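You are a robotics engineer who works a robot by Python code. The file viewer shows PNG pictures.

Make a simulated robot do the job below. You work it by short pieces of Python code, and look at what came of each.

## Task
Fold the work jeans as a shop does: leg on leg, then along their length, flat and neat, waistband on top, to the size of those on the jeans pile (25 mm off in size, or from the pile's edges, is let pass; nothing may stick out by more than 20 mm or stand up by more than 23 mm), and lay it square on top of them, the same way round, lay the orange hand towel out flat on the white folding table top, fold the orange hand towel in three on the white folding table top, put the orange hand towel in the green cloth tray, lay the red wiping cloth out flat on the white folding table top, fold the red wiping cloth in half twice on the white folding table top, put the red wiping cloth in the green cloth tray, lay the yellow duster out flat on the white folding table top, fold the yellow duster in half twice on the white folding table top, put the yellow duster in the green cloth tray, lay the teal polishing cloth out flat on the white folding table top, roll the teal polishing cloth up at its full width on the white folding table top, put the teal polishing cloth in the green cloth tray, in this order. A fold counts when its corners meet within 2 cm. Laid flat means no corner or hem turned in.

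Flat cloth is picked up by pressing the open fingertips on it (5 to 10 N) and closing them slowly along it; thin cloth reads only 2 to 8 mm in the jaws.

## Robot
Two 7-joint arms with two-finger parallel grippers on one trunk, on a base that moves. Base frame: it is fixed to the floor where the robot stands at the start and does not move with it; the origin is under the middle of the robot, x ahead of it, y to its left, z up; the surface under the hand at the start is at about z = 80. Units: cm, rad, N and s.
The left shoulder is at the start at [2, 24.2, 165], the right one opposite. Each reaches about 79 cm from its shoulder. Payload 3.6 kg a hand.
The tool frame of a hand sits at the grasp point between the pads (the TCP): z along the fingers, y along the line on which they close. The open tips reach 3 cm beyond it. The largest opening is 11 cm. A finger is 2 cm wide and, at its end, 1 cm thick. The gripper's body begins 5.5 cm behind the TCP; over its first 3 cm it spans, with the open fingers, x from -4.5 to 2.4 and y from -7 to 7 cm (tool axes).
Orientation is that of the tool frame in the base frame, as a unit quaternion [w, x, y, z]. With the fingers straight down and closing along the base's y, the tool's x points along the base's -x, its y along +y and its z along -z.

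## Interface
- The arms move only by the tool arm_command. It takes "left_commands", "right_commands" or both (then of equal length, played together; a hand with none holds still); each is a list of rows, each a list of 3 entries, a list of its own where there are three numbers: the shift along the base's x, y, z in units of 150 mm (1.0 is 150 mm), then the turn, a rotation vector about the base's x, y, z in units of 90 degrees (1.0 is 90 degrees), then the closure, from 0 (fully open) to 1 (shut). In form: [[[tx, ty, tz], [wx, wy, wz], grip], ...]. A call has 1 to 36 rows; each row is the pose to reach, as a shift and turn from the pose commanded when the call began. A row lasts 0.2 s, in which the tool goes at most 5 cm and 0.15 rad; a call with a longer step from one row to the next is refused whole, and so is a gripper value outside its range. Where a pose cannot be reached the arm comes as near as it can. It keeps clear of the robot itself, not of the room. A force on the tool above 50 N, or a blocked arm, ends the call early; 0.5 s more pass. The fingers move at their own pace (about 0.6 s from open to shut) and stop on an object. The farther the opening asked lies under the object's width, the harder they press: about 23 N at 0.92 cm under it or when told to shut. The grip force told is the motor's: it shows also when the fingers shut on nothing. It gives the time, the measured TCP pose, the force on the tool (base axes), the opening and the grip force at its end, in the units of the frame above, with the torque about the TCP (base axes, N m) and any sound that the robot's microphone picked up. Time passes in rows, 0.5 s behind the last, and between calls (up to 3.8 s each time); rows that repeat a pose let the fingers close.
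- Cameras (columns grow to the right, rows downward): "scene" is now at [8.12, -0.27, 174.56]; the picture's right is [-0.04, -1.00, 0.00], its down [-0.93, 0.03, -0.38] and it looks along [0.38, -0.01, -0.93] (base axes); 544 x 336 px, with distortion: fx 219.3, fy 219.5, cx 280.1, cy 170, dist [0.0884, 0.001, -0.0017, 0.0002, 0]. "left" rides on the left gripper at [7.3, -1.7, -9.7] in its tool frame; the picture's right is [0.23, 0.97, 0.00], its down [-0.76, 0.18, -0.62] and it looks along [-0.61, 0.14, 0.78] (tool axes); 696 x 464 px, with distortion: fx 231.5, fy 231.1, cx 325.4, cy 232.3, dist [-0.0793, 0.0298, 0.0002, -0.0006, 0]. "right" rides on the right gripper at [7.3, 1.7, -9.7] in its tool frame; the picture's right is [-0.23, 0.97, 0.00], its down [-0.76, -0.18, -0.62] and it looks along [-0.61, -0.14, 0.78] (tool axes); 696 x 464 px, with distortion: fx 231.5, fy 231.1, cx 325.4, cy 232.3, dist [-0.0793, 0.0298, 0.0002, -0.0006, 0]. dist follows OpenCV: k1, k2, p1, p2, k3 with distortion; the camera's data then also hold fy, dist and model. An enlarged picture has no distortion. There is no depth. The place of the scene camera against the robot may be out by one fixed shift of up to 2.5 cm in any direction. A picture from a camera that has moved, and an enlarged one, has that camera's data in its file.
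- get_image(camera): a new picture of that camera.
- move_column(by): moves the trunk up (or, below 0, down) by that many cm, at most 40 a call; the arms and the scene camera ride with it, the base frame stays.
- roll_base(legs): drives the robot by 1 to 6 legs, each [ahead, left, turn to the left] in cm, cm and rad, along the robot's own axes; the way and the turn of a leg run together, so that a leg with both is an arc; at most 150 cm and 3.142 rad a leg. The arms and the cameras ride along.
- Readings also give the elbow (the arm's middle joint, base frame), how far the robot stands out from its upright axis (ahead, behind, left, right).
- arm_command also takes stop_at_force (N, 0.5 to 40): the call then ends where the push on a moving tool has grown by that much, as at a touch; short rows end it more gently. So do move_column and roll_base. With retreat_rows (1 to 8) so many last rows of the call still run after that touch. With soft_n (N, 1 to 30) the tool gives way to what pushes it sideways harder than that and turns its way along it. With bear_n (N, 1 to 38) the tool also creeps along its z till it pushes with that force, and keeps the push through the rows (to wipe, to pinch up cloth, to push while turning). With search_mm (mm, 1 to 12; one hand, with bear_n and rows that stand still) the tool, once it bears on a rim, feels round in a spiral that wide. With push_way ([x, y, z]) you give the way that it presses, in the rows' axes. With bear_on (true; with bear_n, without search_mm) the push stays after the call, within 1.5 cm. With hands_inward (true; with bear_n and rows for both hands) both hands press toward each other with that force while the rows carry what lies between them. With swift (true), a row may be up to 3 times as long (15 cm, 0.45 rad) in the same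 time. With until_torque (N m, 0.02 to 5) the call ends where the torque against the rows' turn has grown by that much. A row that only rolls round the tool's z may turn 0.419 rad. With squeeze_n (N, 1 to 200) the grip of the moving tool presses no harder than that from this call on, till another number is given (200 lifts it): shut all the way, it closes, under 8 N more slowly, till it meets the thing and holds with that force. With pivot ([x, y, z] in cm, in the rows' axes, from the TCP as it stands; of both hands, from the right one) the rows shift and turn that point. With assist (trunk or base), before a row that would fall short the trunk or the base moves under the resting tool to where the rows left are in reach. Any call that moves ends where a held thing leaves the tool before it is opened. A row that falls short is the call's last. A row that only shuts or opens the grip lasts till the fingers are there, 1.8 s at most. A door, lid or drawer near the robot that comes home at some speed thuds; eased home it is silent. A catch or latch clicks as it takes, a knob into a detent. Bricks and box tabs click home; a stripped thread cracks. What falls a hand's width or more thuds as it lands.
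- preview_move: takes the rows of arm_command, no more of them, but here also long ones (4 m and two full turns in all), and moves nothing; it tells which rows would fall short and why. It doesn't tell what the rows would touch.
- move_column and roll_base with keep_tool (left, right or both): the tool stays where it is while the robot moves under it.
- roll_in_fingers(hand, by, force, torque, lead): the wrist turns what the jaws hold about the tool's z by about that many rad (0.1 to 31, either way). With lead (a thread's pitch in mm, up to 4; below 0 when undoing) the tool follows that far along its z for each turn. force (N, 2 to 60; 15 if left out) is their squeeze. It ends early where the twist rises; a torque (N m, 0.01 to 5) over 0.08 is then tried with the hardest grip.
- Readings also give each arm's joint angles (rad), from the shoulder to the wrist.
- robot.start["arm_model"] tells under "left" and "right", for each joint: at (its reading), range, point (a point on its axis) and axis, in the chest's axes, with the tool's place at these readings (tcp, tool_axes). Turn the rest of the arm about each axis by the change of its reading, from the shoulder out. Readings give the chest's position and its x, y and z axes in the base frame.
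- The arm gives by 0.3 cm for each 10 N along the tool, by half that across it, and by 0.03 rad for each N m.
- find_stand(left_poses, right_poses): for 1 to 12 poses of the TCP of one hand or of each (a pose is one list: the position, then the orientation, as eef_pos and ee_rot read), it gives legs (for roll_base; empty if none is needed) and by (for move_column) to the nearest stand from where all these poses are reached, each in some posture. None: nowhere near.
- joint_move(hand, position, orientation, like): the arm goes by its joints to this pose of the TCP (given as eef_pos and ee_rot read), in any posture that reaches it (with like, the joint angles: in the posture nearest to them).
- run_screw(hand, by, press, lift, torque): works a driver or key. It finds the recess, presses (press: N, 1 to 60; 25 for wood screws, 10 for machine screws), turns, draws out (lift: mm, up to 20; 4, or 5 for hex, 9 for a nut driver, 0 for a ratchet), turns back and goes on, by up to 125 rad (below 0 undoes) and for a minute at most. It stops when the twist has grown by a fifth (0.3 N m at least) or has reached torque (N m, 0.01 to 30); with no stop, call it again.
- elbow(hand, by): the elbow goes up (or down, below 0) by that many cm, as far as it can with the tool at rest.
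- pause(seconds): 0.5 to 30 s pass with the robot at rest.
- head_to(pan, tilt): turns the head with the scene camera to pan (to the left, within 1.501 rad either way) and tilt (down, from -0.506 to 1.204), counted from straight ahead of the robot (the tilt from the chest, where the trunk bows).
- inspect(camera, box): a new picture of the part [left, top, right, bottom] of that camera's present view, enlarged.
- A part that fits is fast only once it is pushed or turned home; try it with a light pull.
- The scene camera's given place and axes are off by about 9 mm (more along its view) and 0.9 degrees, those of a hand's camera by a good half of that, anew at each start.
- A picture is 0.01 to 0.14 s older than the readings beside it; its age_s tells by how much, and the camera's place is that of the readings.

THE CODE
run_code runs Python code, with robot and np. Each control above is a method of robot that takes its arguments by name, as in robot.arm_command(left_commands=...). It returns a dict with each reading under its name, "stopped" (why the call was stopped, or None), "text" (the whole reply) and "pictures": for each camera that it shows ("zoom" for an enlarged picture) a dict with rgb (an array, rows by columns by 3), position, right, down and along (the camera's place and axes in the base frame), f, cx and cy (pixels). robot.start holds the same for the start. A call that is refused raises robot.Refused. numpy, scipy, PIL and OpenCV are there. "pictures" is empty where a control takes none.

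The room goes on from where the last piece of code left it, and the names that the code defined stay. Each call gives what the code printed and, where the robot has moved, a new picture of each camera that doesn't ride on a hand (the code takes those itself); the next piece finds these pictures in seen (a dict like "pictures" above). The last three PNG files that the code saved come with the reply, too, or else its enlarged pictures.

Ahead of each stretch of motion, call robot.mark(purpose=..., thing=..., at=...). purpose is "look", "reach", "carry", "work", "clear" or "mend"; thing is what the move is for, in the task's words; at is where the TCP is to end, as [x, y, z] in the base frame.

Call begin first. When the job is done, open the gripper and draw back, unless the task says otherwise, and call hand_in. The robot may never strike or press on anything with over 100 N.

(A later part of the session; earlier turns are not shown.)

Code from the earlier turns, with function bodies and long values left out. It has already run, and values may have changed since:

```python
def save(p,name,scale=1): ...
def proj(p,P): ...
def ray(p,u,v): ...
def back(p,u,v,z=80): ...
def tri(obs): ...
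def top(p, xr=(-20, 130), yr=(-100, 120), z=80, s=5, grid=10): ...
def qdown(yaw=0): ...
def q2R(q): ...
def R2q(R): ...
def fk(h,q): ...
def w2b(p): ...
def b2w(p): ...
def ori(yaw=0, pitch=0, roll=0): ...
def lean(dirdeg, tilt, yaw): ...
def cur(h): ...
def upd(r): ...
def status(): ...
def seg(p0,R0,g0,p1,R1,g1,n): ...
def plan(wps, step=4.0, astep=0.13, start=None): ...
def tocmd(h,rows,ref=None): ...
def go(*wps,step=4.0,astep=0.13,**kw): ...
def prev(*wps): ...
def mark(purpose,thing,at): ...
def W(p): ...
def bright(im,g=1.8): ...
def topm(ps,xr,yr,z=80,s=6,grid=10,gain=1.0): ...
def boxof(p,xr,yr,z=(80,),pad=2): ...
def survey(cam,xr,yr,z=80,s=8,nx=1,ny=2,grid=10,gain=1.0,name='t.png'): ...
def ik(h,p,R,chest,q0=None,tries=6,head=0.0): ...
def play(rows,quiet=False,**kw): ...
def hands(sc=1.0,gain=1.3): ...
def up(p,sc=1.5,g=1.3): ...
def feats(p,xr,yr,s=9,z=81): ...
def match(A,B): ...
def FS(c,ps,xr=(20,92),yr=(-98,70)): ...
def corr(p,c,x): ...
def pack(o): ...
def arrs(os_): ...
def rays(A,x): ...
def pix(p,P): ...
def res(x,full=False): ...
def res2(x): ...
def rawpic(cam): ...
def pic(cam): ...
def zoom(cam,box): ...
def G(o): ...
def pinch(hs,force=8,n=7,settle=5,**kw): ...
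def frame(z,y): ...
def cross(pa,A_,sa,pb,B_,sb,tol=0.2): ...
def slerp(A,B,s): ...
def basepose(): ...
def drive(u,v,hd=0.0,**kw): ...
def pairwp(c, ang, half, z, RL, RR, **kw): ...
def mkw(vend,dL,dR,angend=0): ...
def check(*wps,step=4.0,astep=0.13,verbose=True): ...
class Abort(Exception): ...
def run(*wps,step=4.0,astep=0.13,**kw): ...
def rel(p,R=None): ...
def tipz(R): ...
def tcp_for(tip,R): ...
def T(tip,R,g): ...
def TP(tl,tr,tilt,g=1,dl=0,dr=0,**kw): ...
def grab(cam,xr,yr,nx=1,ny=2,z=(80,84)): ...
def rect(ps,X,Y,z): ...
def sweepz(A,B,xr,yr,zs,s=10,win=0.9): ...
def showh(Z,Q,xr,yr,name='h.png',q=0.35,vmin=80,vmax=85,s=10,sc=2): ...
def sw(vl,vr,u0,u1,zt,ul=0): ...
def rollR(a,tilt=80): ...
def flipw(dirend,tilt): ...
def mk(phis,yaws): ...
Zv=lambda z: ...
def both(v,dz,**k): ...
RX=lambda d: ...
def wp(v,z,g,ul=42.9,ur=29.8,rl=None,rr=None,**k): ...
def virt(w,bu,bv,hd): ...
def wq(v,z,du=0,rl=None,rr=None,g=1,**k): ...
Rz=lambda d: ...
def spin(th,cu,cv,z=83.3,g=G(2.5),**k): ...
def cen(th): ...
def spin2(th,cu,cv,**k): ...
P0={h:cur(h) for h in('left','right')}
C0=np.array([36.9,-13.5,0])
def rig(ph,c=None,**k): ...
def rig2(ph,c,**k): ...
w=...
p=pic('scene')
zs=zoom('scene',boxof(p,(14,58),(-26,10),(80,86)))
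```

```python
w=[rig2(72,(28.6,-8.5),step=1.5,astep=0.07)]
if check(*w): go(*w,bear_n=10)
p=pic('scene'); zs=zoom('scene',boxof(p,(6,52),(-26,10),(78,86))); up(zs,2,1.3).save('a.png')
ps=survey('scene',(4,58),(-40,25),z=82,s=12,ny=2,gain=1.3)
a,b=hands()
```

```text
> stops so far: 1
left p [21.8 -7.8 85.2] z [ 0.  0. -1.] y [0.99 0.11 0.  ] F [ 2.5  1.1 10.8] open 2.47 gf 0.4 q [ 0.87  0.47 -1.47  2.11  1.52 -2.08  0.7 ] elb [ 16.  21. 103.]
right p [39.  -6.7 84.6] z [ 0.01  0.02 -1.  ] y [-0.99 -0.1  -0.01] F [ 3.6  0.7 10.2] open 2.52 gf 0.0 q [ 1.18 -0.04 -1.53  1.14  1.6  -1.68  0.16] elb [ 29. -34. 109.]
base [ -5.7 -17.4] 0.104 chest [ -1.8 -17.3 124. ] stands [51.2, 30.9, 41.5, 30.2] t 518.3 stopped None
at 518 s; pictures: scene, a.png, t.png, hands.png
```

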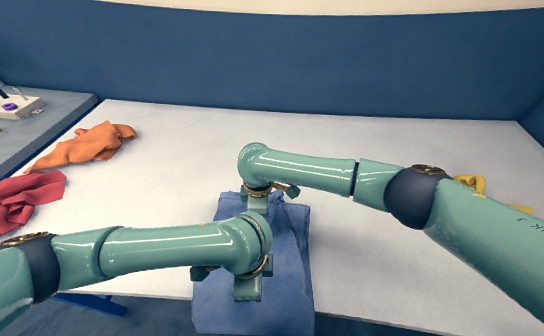

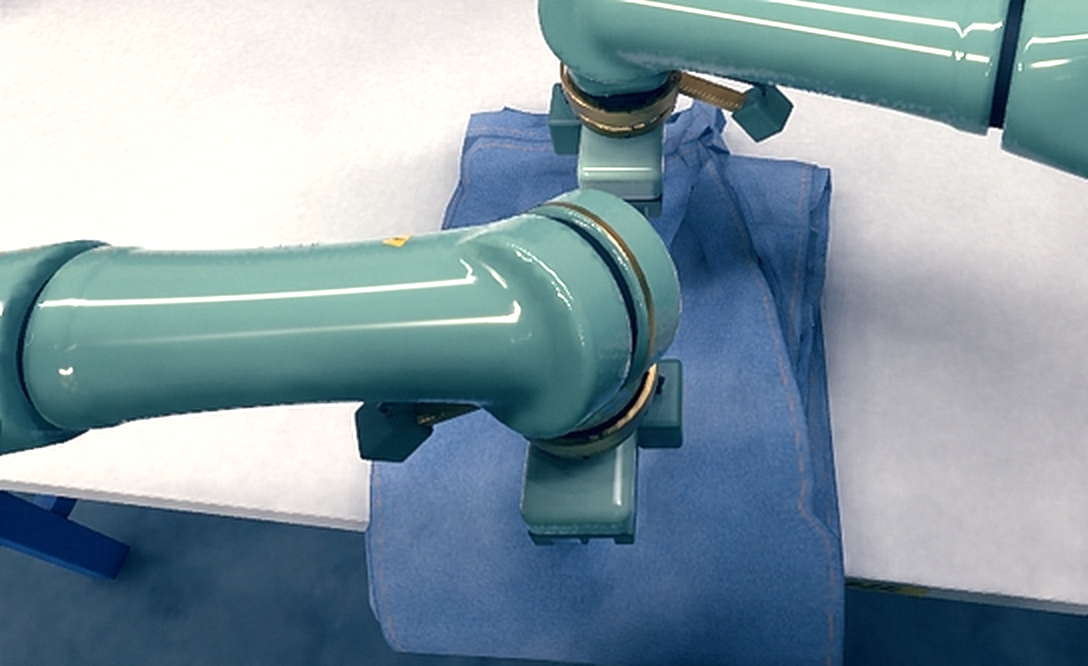

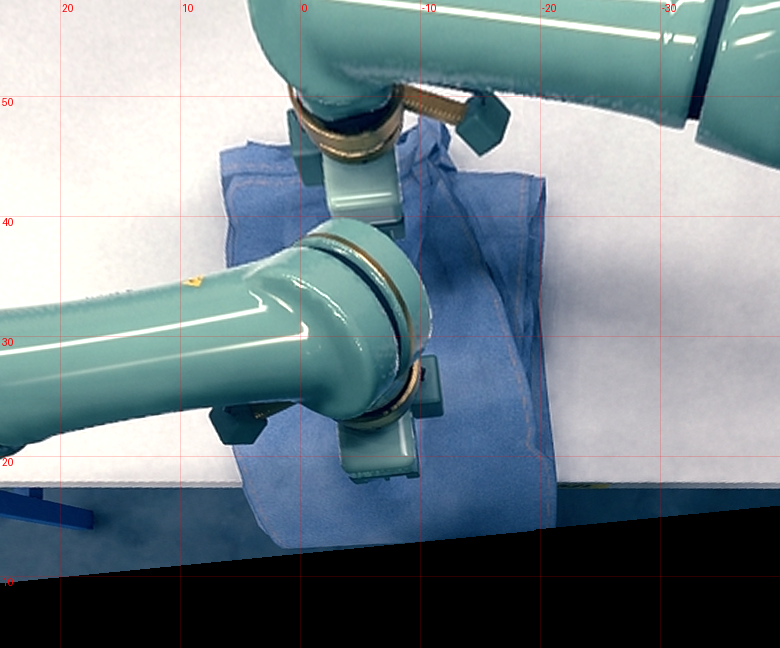

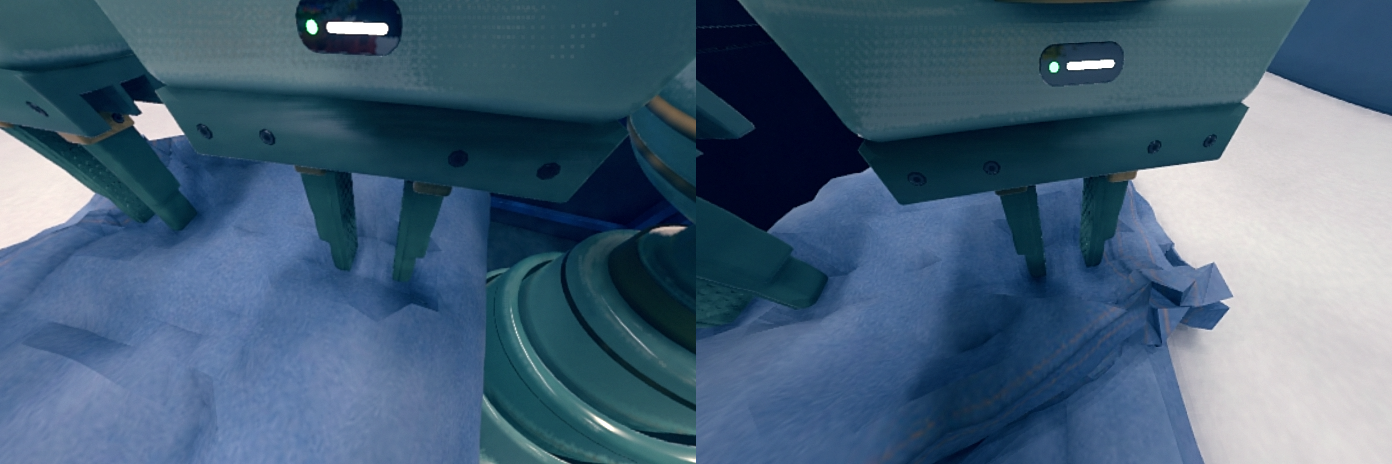

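```python
mark('reach','work jeans (front fold)',(12,-8,82))
pl,Rl=cur('left'); pr,Rr=cur('right')
run(dict(left=(pl+[0,0,6],Rl,G(2.5)),right=(pr+[0,0,6],Rr,G(2.5)),step=3),
    dict(left=((31,4,99),lean(0,25,275),G(8)),right=((37,-27,99),lean(0,25,95),G(8)),step=4))
drive(-35,-8,0)
ps=survey('scene',(4,58),(-40,25),z=83,s=12,ny=2,gain=1.3)
p=pic('scene'); zs=zoom('scene',boxof(p,(6,50),(-26,10),(76,86))); up(zs,2,1.3).save('a.png')
a,b=hands()
```

```text
> stops so far: 1
left p [30.8  3.9 98.3] z [ 0.41  0.   -0.91] y [0.91 0.09 0.41] F [ 1.2  0.7 -0.1] open 8.04 gf 0.0 q [ 1.01  0.86 -1.19  2.42  1.45 -2.04  0.46] elb [ 13.  31. 111.]
right p [ 37.  -27.1  98.5] z [ 0.41  0.   -0.91] y [-0.91 -0.09 -0.41] F [-0.3  0.6 -0.5] open 7.99 gf 0.1 q [ 1.43  0.69 -1.6   2.26  1.52 -1.94  0.65] elb [ 29. -56. 118.]
base [ -5.7 -17.4] 0.104 chest [ -1.8 -17.3 124. ] stands [47.2, 30.9, 53.2, 47.9] t 521.2 stopped None
left p [ 3.7  9.3 98.5] z [ 0.41 -0.04 -0.91] y [ 0.91 -0.    0.41] F [ 0.1 -0.   0.7] open 8.04 gf 0.1 q [ 1.01  0.86 -1.19  2.41  1.45 -2.04  0.46] elb [-11.  38. 111.]
right p [  6.7 -22.1  98.5] z [ 0.41 -0.04 -0.91] y [-0.91 -0.   -0.41] F [ 0.6  0.4 -0.4] open 7.99 gf 0.0 q [ 1.43  0.69 -1.6   2.26  1.52 -1.94  0.65] elb [ -3. -50. 117.]
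base [-34.5  -8.5] 0.011 chest [-31.   -8.7 123.9] stands [47.2, 32.2, 53.2, 47.9] t 523.7 stopped None
at 524 s; pictures: scene, t.png, a.png, hands.png
```

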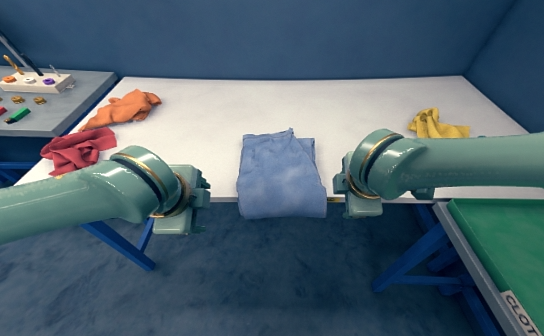

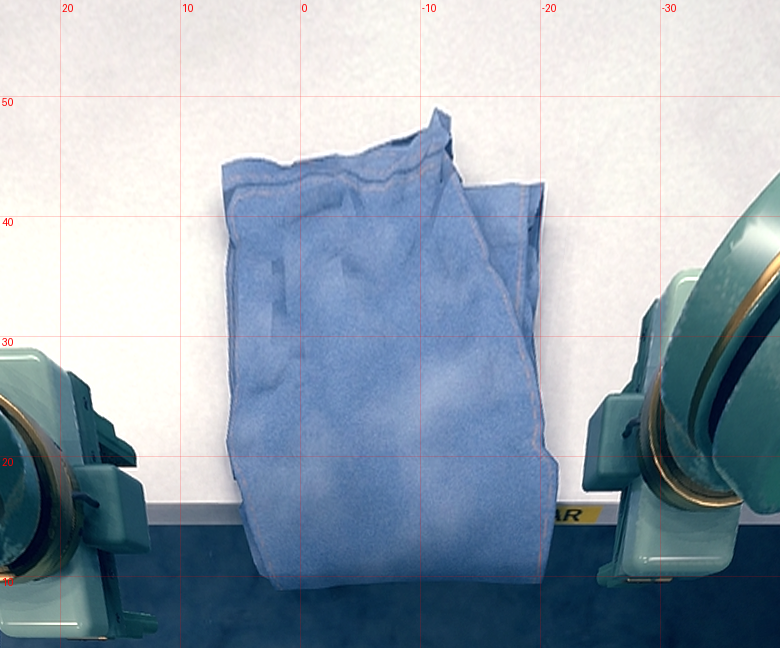

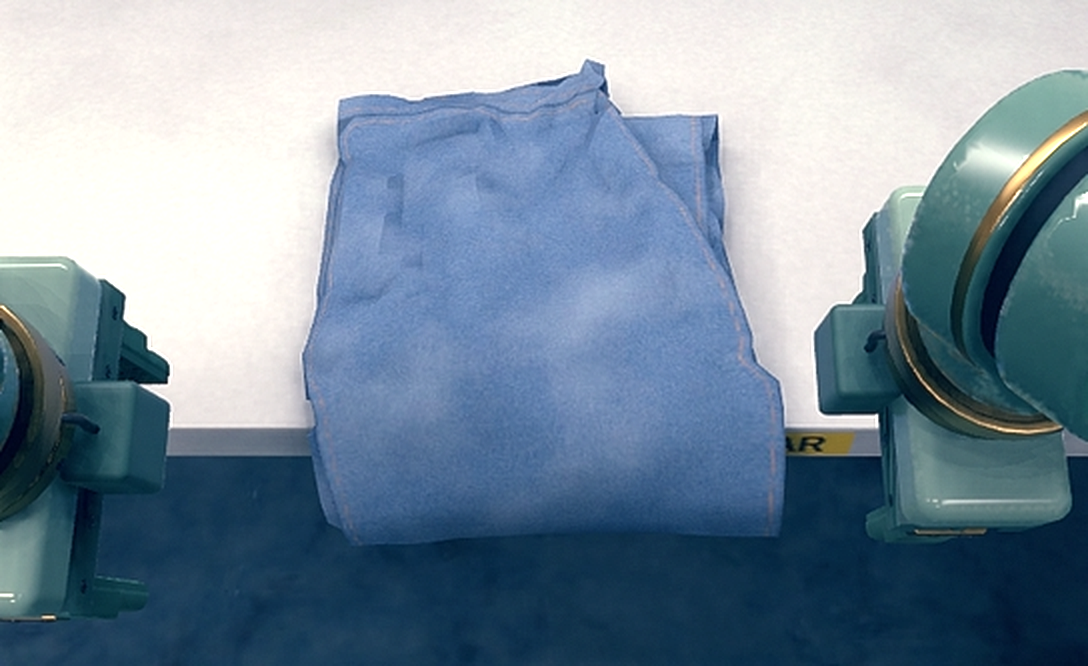

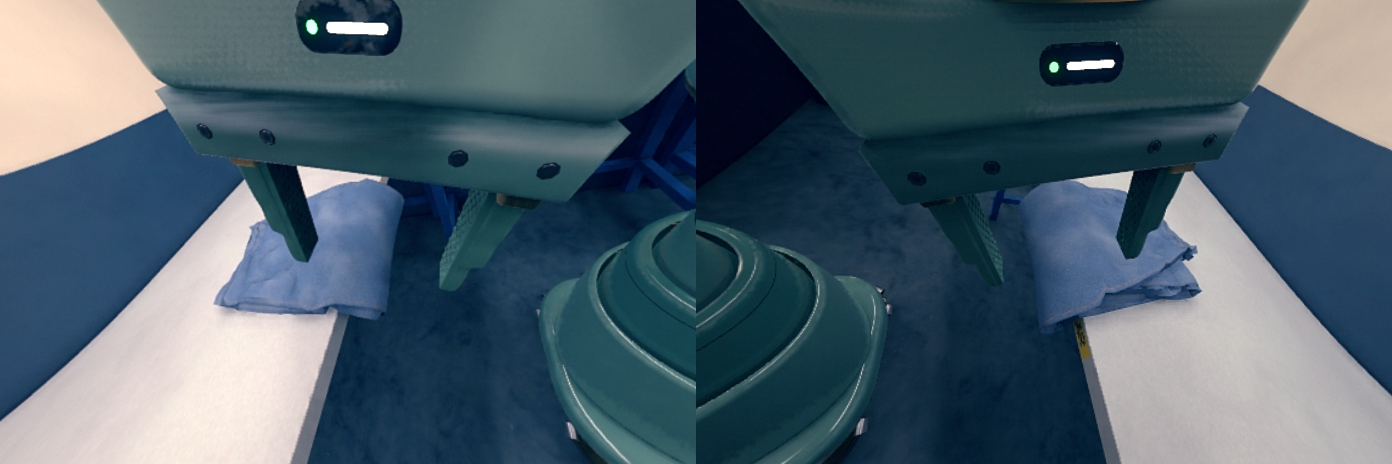

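```python
p=pic('left'); zl=zoom('left',boxof(p,(6,24),(-22,8),(74,86))); up(zl,1.5,1.5).save('c.png')
p=pic('right'); zr=zoom('right',boxof(p,(6,24),(-22,8),(74,86))); up(zr,1.5,1.5).save('b.png')
p=pic('scene'); zs=zoom('scene',boxof(p,(6,24),(-24,8),(74,86))); up(zs,2,1.5).save('a.png')
```

```text
at 524 s; pictures: c.png, b.png, a.png
```

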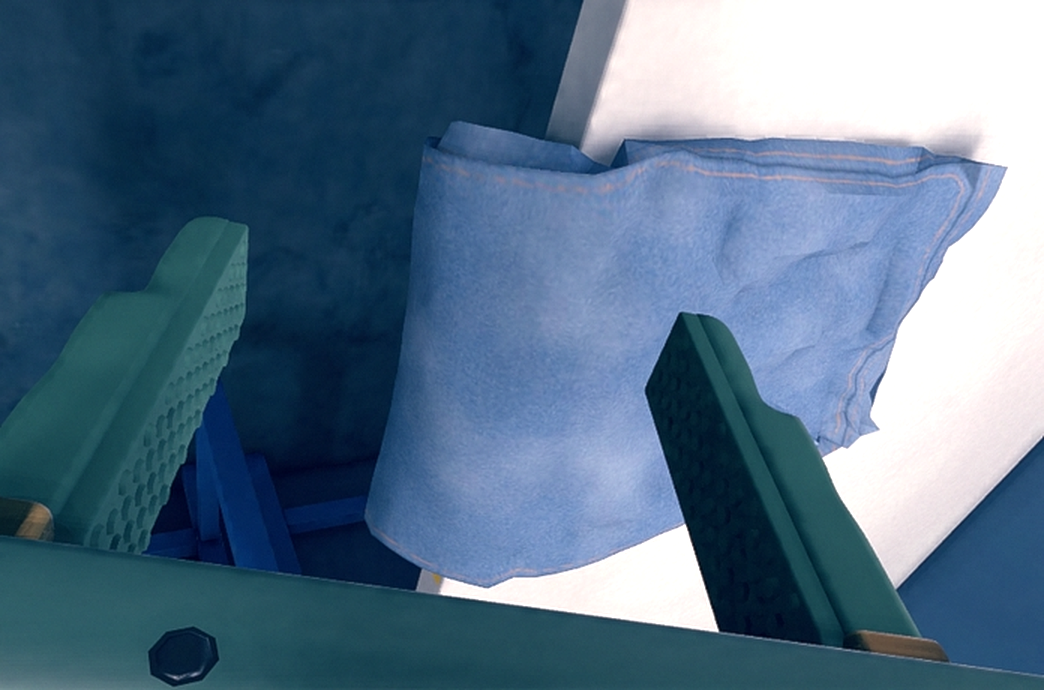

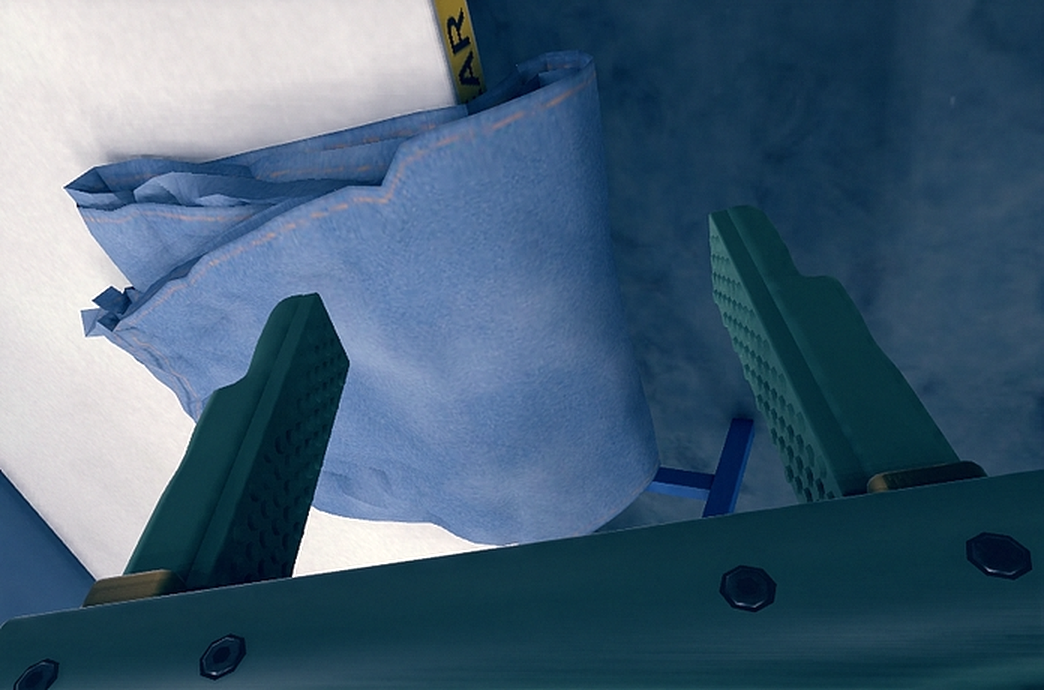

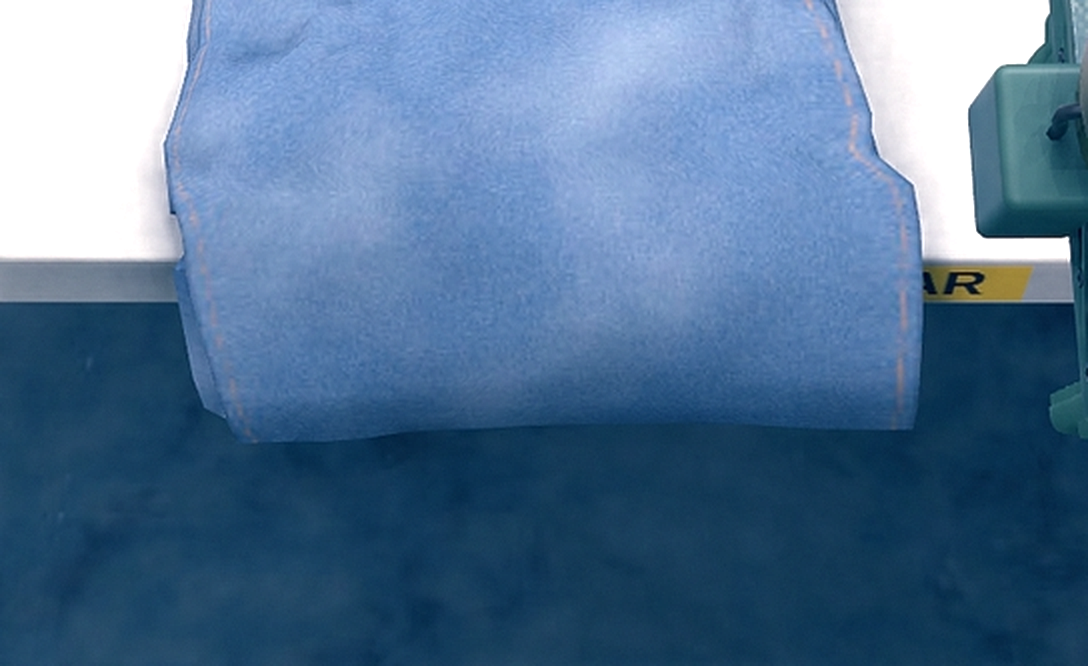

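```python
print('left cam/scene')
cross(zs,{'Lc':(238,442),'Lb':(204,407),'Rc':(912,430),'kink':(915,185),'Ltop':(177,268)},2,zl,{'Lc':(428,137),'Lb':(453,121),'Rc':(365,520),'Rc2':(372,535),'kink':(488,587),'Ltop':(578,148)},1.5,tol=0.6)
print('right cam/scene')
cross(zs,{'Lc':(238,442),'Rc':(912,430),'kink':(915,185),'k2':(877,157)},2,zr,{'Rc':(594,58),'Rb':(545,54),'Rb2':(578,51),'kink':(402,143),'k2':(381,186),'Lc':(660,465)},1.5,tol=0.6)
print(back(zs,50,130,80).round(1),back(zs,480,131,80).round(1),back(zl,626/1.5,1,80).round(1),back(zl,581/1.5,143/1.5,80).round(1),back(zr,457/1.5,102/1.5,80).round(1))
```

```text
left cam/scene
Lc [('Lc', [13.5, 3.6, 74.5], 0.0), ('Lb', [14.9, 3.9, 72.9], 0.47)]
Lb [('Lc', [12.8, 4.5, 77.2], 0.56), ('Lb', [14.2, 4.8, 75.6], 0.14), ('Rc', [4.2, 1.2, 93.8], 0.23), ('Rc2', [4.2, 1.2, 94.3], 0.36)]
Rc [('Rc', [13.1, -21.7, 76.3], 0.07), ('Rc2', [12.8, -21.4, 77.6], 0.41)]
kink [('kink', [19.0, -21.4, 83.5], 0.01)]
Ltop [('kink', [6.4, 1.8, 97.1], 0.15), ('Ltop', [17.9, 5.7, 79.8], 0.08)]
right cam/scene
Lc [('Lc', [13.1, 3.4, 75.4], 0.08)]
Rc [('Rc', [13.0, -21.6, 76.4], 0.04), ('Rb2', [13.9, -21.8, 75.4], 0.28)]
kink [('kink', [18.6, -21.3, 84.0], 0.04), ('k2', [17.4, -20.8, 86.5], 0.55)]
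k2 [('kink', [20.7, -20.5, 82.0], 0.56), ('k2', [19.5, -19.9, 84.7], 0.12)]
[18.   8.5 80. ] [ 18.  -23.6  80. ] [17.9 11.5 80. ] [17.9  6.  80. ] [ 18.1 -21.5  80. ]
at 524 s; pictures: none, as the robot has not moved
```

```python
VL,VR=-2.6,-16.6
def side(h,tilt,splay=0):
    return Rz(splay)*lean(0,tilt,270 if h=='left' else 90)
def scoop(ul,zl_,tilt,op,**k):
    # (ul,zl_): tip of the lower pad
    w={}
    for h,v,sp in(('left',VL,-4),('right',VR,4)):
        R=side(h,tilt,sp); yup=R.apply([0,1,0]); yup*=np.sign(yup[2])
        w[h]=T(np.array([ul,v,zl_])+yup*op/2,R,G(op))
    return dict(w,**k)
for t in (105,100,95):
    print(t,check(scoop(9,80,70,11),scoop(10,73,t,11),scoop(20.3,75.5,t,11),scoop(17.3,77.5,95,9),scoop(17.3,80.2,90,5)))
```

```text
105 True
100 True
95 True
at 524 s; pictures: scene
```

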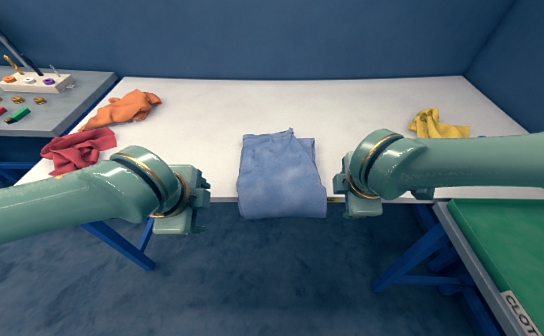

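```python
run(scoop(5,82,65,11,step=4,astep=0.14),scoop(11.5,73.3,103,11,step=3,astep=0.14))
p=pic('left'); zl=zoom('left',[130,20,560,300]); up(zl,1.5,1.6).rotate(90,expand=True).save('c.png')
p=pic('right'); zr=zoom('right',[130,20,560,300]); up(zr,1.5,1.6).rotate(-90,expand=True).save('b.png')
```

```text
> stops so far: 1
left p [ 7.6 -2.4 77.9] z [ 0.97 -0.06  0.22] y [-0.22  0.02  0.97] F [-0.6  1.1 -0.3] open 11.01 gf 0.1 q [ 0.56  0.14 -1.82  0.96 -0.7  -1.89  1.42] elb [-16.  17.  95.]
right p [  7.5 -16.8  78.1] z [0.97 0.07 0.22] y [ 0.22  0.01 -0.97] F [-0.6  0.6  0.2] open 11.01 gf 0.2 q [ 0.7   0.16 -2.12  1.04 -0.31 -2.13  1.59] elb [-12. -35.  97.]
base [-34.4  -8.5] 0.011 chest [-30.9  -8.7 124.1] stands [46.7, 32.2, 33.2, 34.6] t 526.8 stopped None
at 527 s; pictures: scene, c.png, b.png
```

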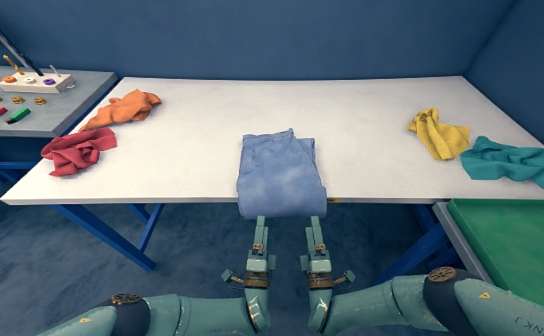

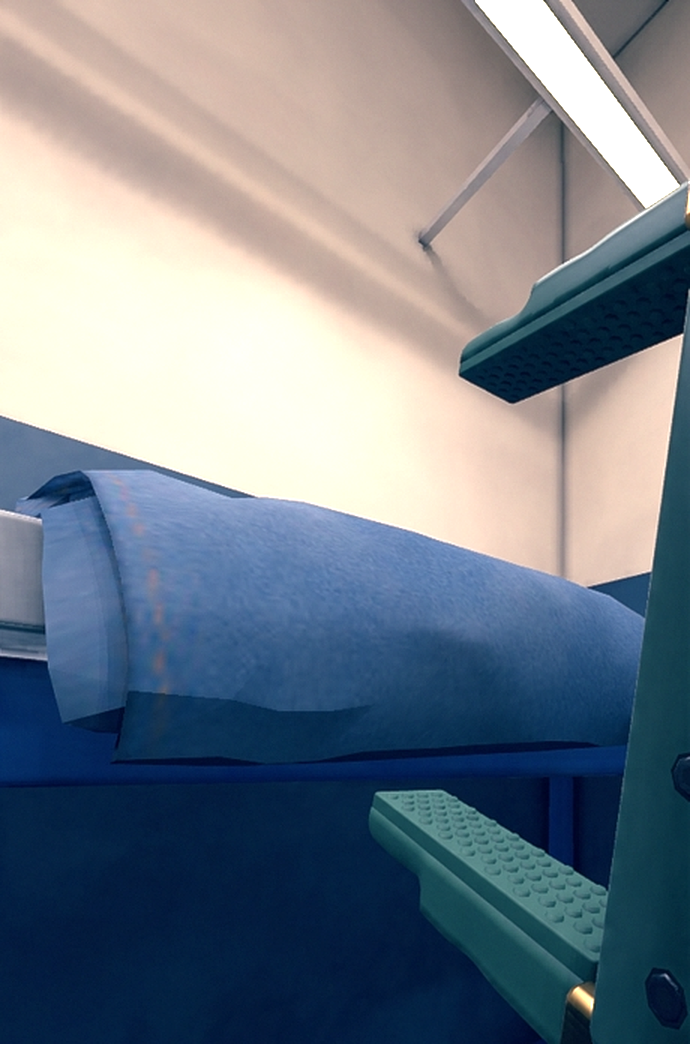

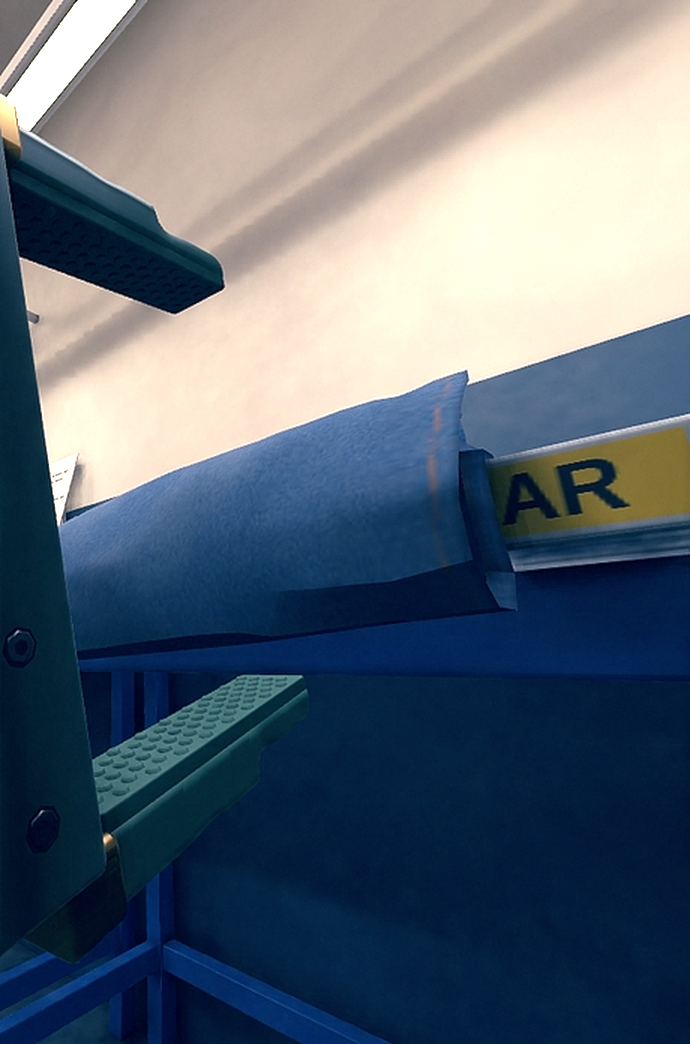

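```python
r=run(scoop(16,73.6,103,11,step=1.5),scoop(20.0,75.0,103,11,step=1.5),stop_at_force=5,quiet=True)
print(r['stopped'])
if not r['stopped']:
    run(scoop(17.4,76.6,101,11,step=1.2),scoop(17.2,78.4,97,10,step=1.2),scoop(17.2,80.2,91,8,step=1.2))
p=pic('left'); zl=zoom('left',[130,20,560,300]); up(zl,1.5,1.6).rotate(90,expand=True).save('c.png')
p=pic('right'); zr=zoom('right',[130,20,560,300]); up(zr,1.5,1.6).rotate(-90,expand=True).save('b.png')
ps=survey('scene',(0,54),(-35,20),z=83,s=12,ny=2,gain=1.3)
```

```text
> stops so far: 1
None
  > stops so far: 1
left p [14.1 -2.4 84. ] z [ 1.   -0.07  0.02] y [-0.02  0.01  1.  ] F [ 0.8  0.  -0.5] open 8.04 gf 0.4 q [ 0.8   0.31 -1.8   1.4  -0.48 -1.67  1.04] elb [-10.  23. 100.]
right p [ 13.9 -16.7  84. ] z [1.   0.07 0.01] y [ 0.01 -0.   -1.  ] F [ 0.6 -0.7 -1.2] open 8.01 gf 0.5 q [ 1.01  0.29 -2.14  1.45 -0.12 -1.93  1.31] elb [ -6. -39. 104.]
base [-34.4  -8.5] 0.011 chest [-30.8  -8.7 124. ] stands [51.9, 32.2, 38.1, 38.2] t 533.2 stopped None
at 533 s; pictures: scene, c.png, b.png, t.png
```

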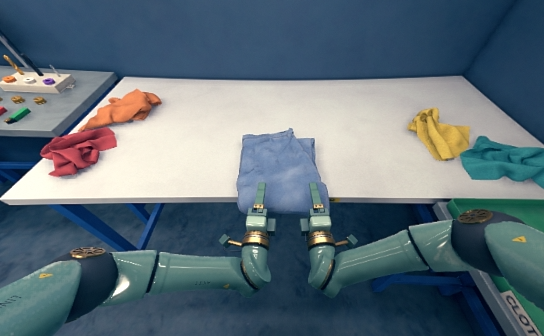

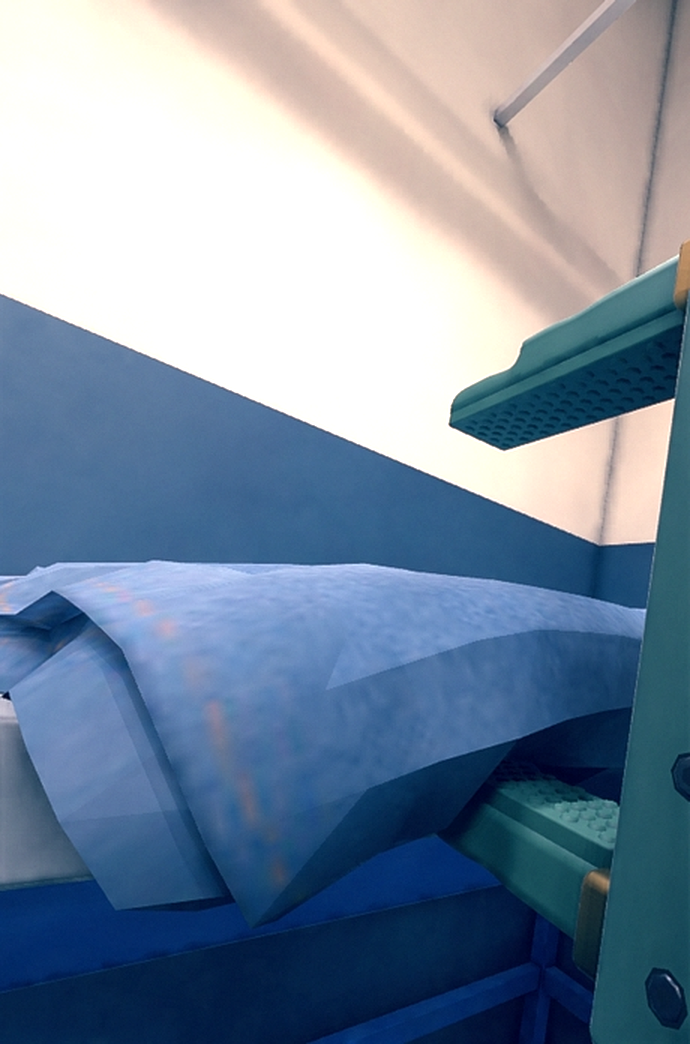

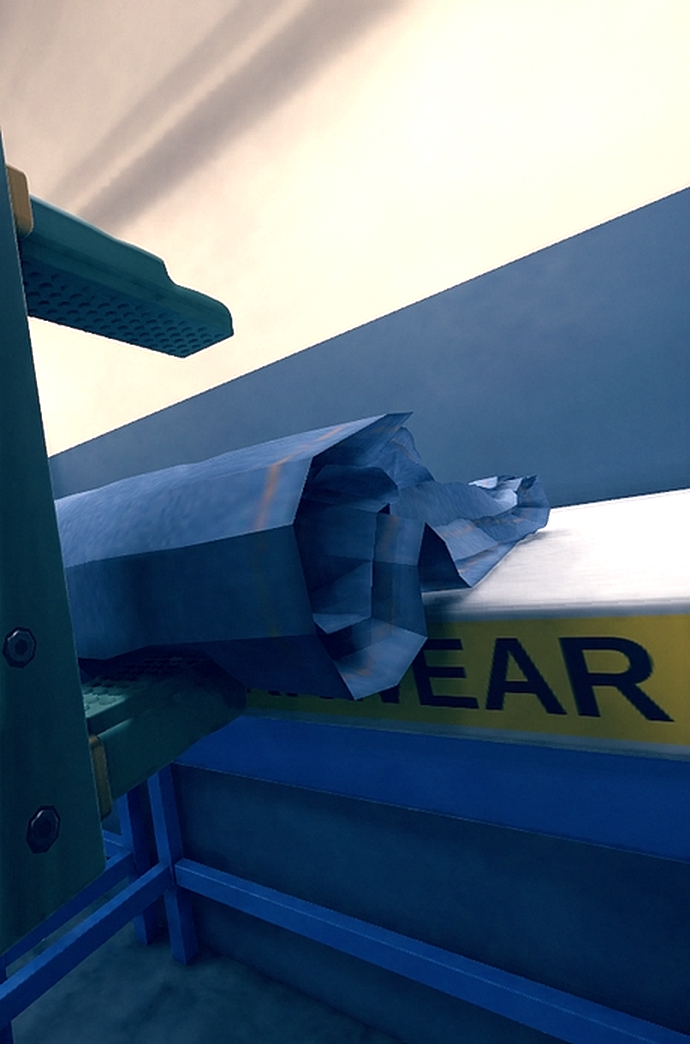

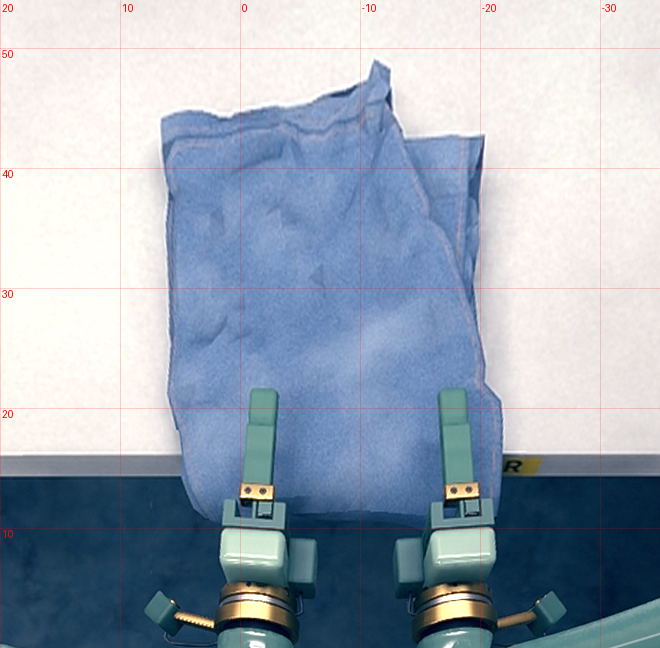

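```python
run(scoop(17.1,81.6,90,7,step=1.0),scoop(19.3,81.6,90,7,step=0.8))
p=pic('left'); zl=zoom('left',[130,20,560,300]); up(zl,1.2,1.6).rotate(90,expand=True).save('c.png')
p=pic('right'); zr=zoom('right',[130,20,560,300]); up(zr,1.2,1.6).rotate(-90,expand=True).save('b.png')
ps=survey('scene',(0,54),(-35,20),z=83,s=12,ny=2,gain=1.3)
```

```text
> stops so far: 1
left p [16.3 -2.5 85.3] z [ 1.   -0.07  0.01] y [-0.01 -0.    1.  ] F [-0.8 -1.2 -0.8] open 7.07 gf 0.8 q [ 0.86  0.31 -1.81  1.4  -0.43 -1.63  1.01] elb [ -8.  22. 101.]
right p [ 16.4 -16.9  85.3] z [1.   0.07 0.01] y [ 0.01 -0.   -1.  ] F [-1.3  0.7 -0.6] open 7.05 gf 0.1 q [ 1.06  0.29 -2.13  1.44 -0.11 -1.86  1.28] elb [ -5. -39. 105.]
base [-34.4  -8.5] 0.011 chest [-30.8  -8.7 124. ] stands [54.1, 32.2, 38.1, 38.4] t 534.7 stopped None
at 535 s; pictures: scene, c.png, b.png, t.png
```

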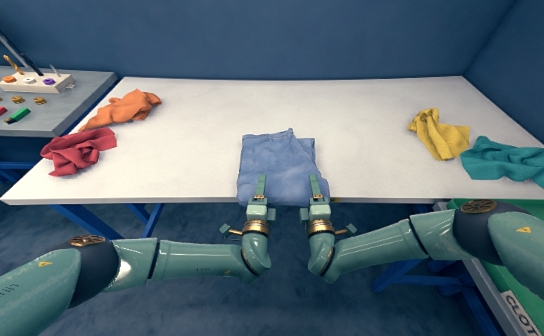

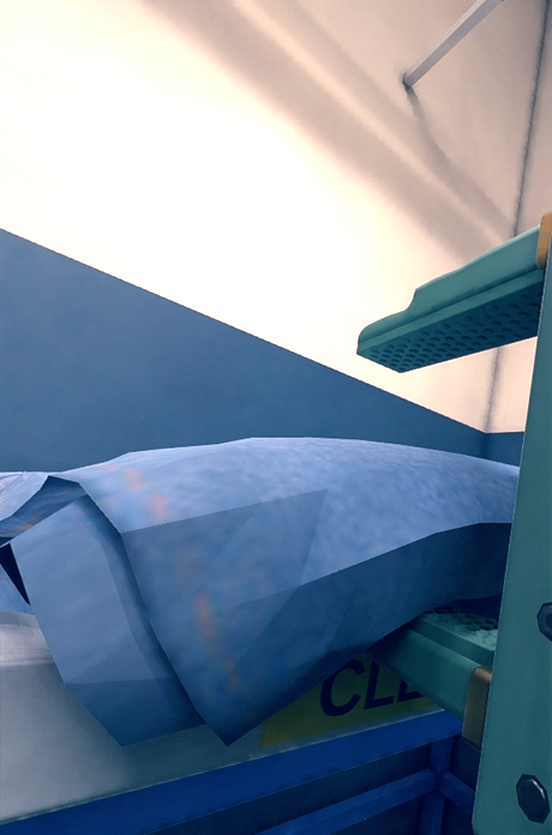

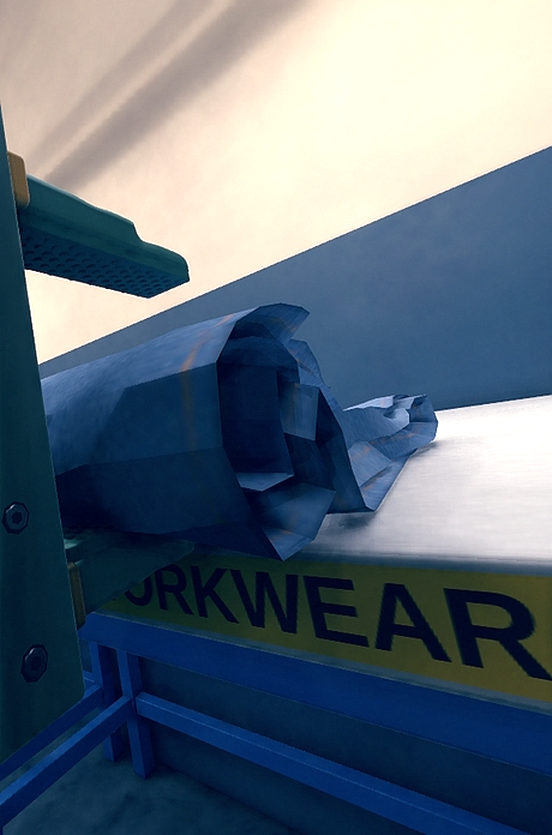

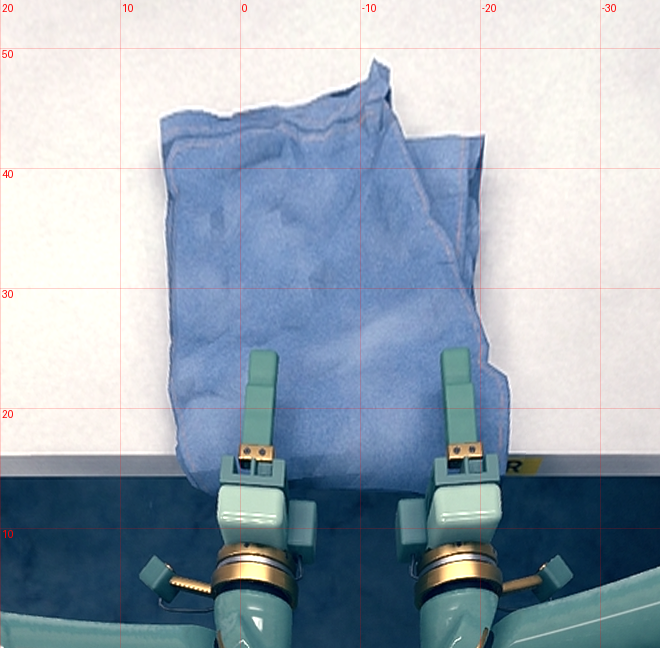

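```python
run(scoop(17.0,81.6,90,7,step=1.1),scoop(16.8,81.6,90,3.0,n=6),quiet=True)
go(dict(left=(None,None,1),right=(None,None,1),n=4),dict(left=(),right=(),n=2),squeeze_n=18)
p=pic('left'); zl=zoom('left',[130,20,560,300]); up(zl,1.2,1.6).rotate(90,expand=True).save('c.png')
p=pic('right'); zr=zoom('right',[130,20,560,300]); up(zr,1.2,1.6).rotate(-90,expand=True).save('b.png')
ps=survey('scene',(0,54),(-35,20),z=83,s=12,ny=2,gain=1.3)
```

```text
> stops so far: 1
  > stops so far: 1
left p [13.8 -2.2 82.9] z [ 1.   -0.07 -0.01] y [0.01 0.   1.  ] F [-0.5 -1.   0.2] open 1.3 gf 16.7 q [ 0.78  0.3  -1.8   1.38 -0.47 -1.66  1.03] elb [-10.  22. 100.]
right p [ 13.9 -16.8  82.9] z [ 1.    0.07 -0.01] y [-0.01  0.   -1.  ] F [-0.1  0.3 -0.1] open 1.36 gf 16.8 q [ 0.99  0.28 -2.14  1.43 -0.13 -1.91  1.31] elb [ -6. -39. 103.]
base [-34.4  -8.5] 0.011 chest [-30.8  -8.7 123.9] stands [51.6, 32.2, 37.9, 38.1] t 538.9 stopped None
at 539 s; pictures: scene, c.png, b.png, t.png
```

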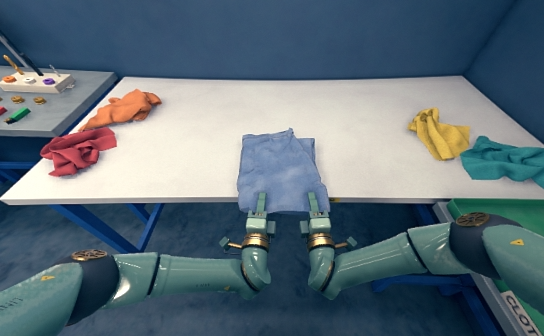

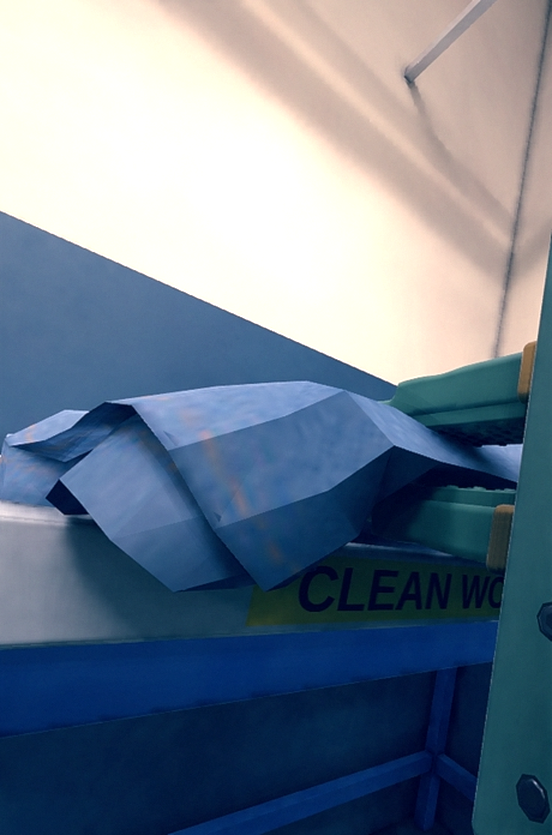

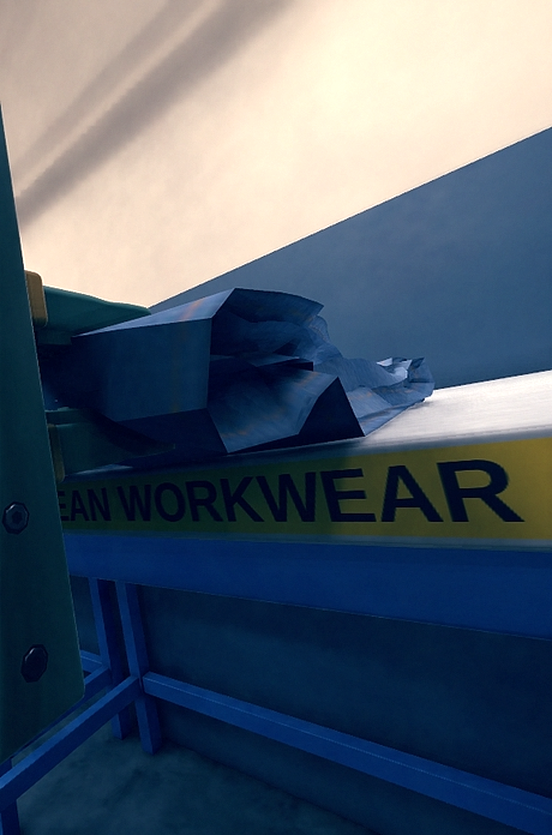

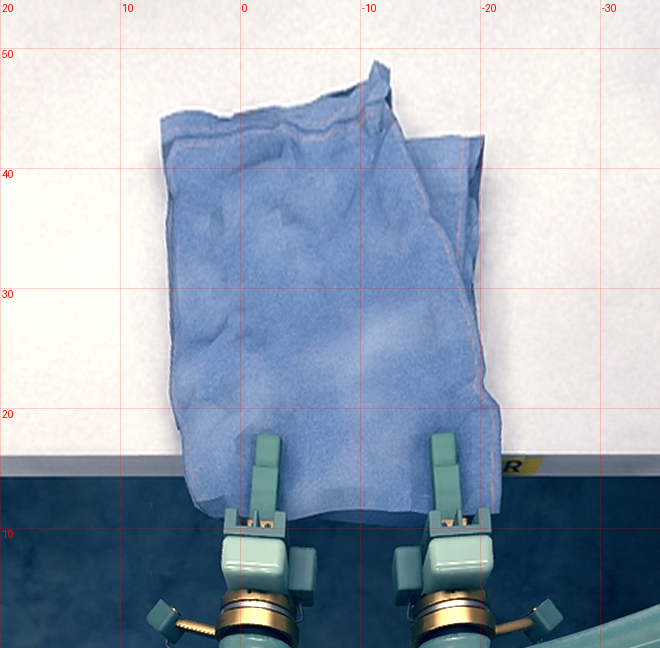

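```python
mark('carry','work jeans (to the jeans pile)',(-56,-61,87))
pl,Rl=cur('left'); pr,Rr=cur('right')
run(dict(left=(pl+[0.5,0,5],Rl,1),right=(pr+[0.5,0,5],Rr,1),step=2),dict(left=(pl+[3,0,12],Rl,1),right=(pr+[3,0,12],Rr,1),step=2.5),quiet=True)
r=upd(robot.move_column(by=8)); status()
a,b=hands()
p=pic('scene'); zs=zoom('scene',boxof(p,(14,46),(-24,8),(80,104))); up(zs,2,1.3).save('a.png')
```

```text
> stops so far: 1
left p [ 16.9  -2.2 103. ] z [ 1.   -0.07 -0.01] y [0.01 0.   1.  ] F [ 0.9 -0.4 -3.2] open 1.34 gf 17.0 q [ 0.4   0.3  -1.    1.71 -0.77 -1.08  0.19] elb [-20.  22. 103.]
right p [ 17.1 -16.8 103. ] z [ 1.    0.07 -0.01] y [-0.01 -0.   -1.  ] F [ 0.4 -0.  -1.7] open 1.37 gf 17.8 q [ 0.52  0.43 -1.17  1.75 -0.63 -1.24  0.36] elb [-16. -43. 106.]
base [-34.4  -8.5] 0.011 chest [-32.5  -8.6 132. ] stands [54.7, 32.2, 38.0, 41.6] t 542.2 stopped None
at 543 s; pictures: scene, hands.png, a.png
```

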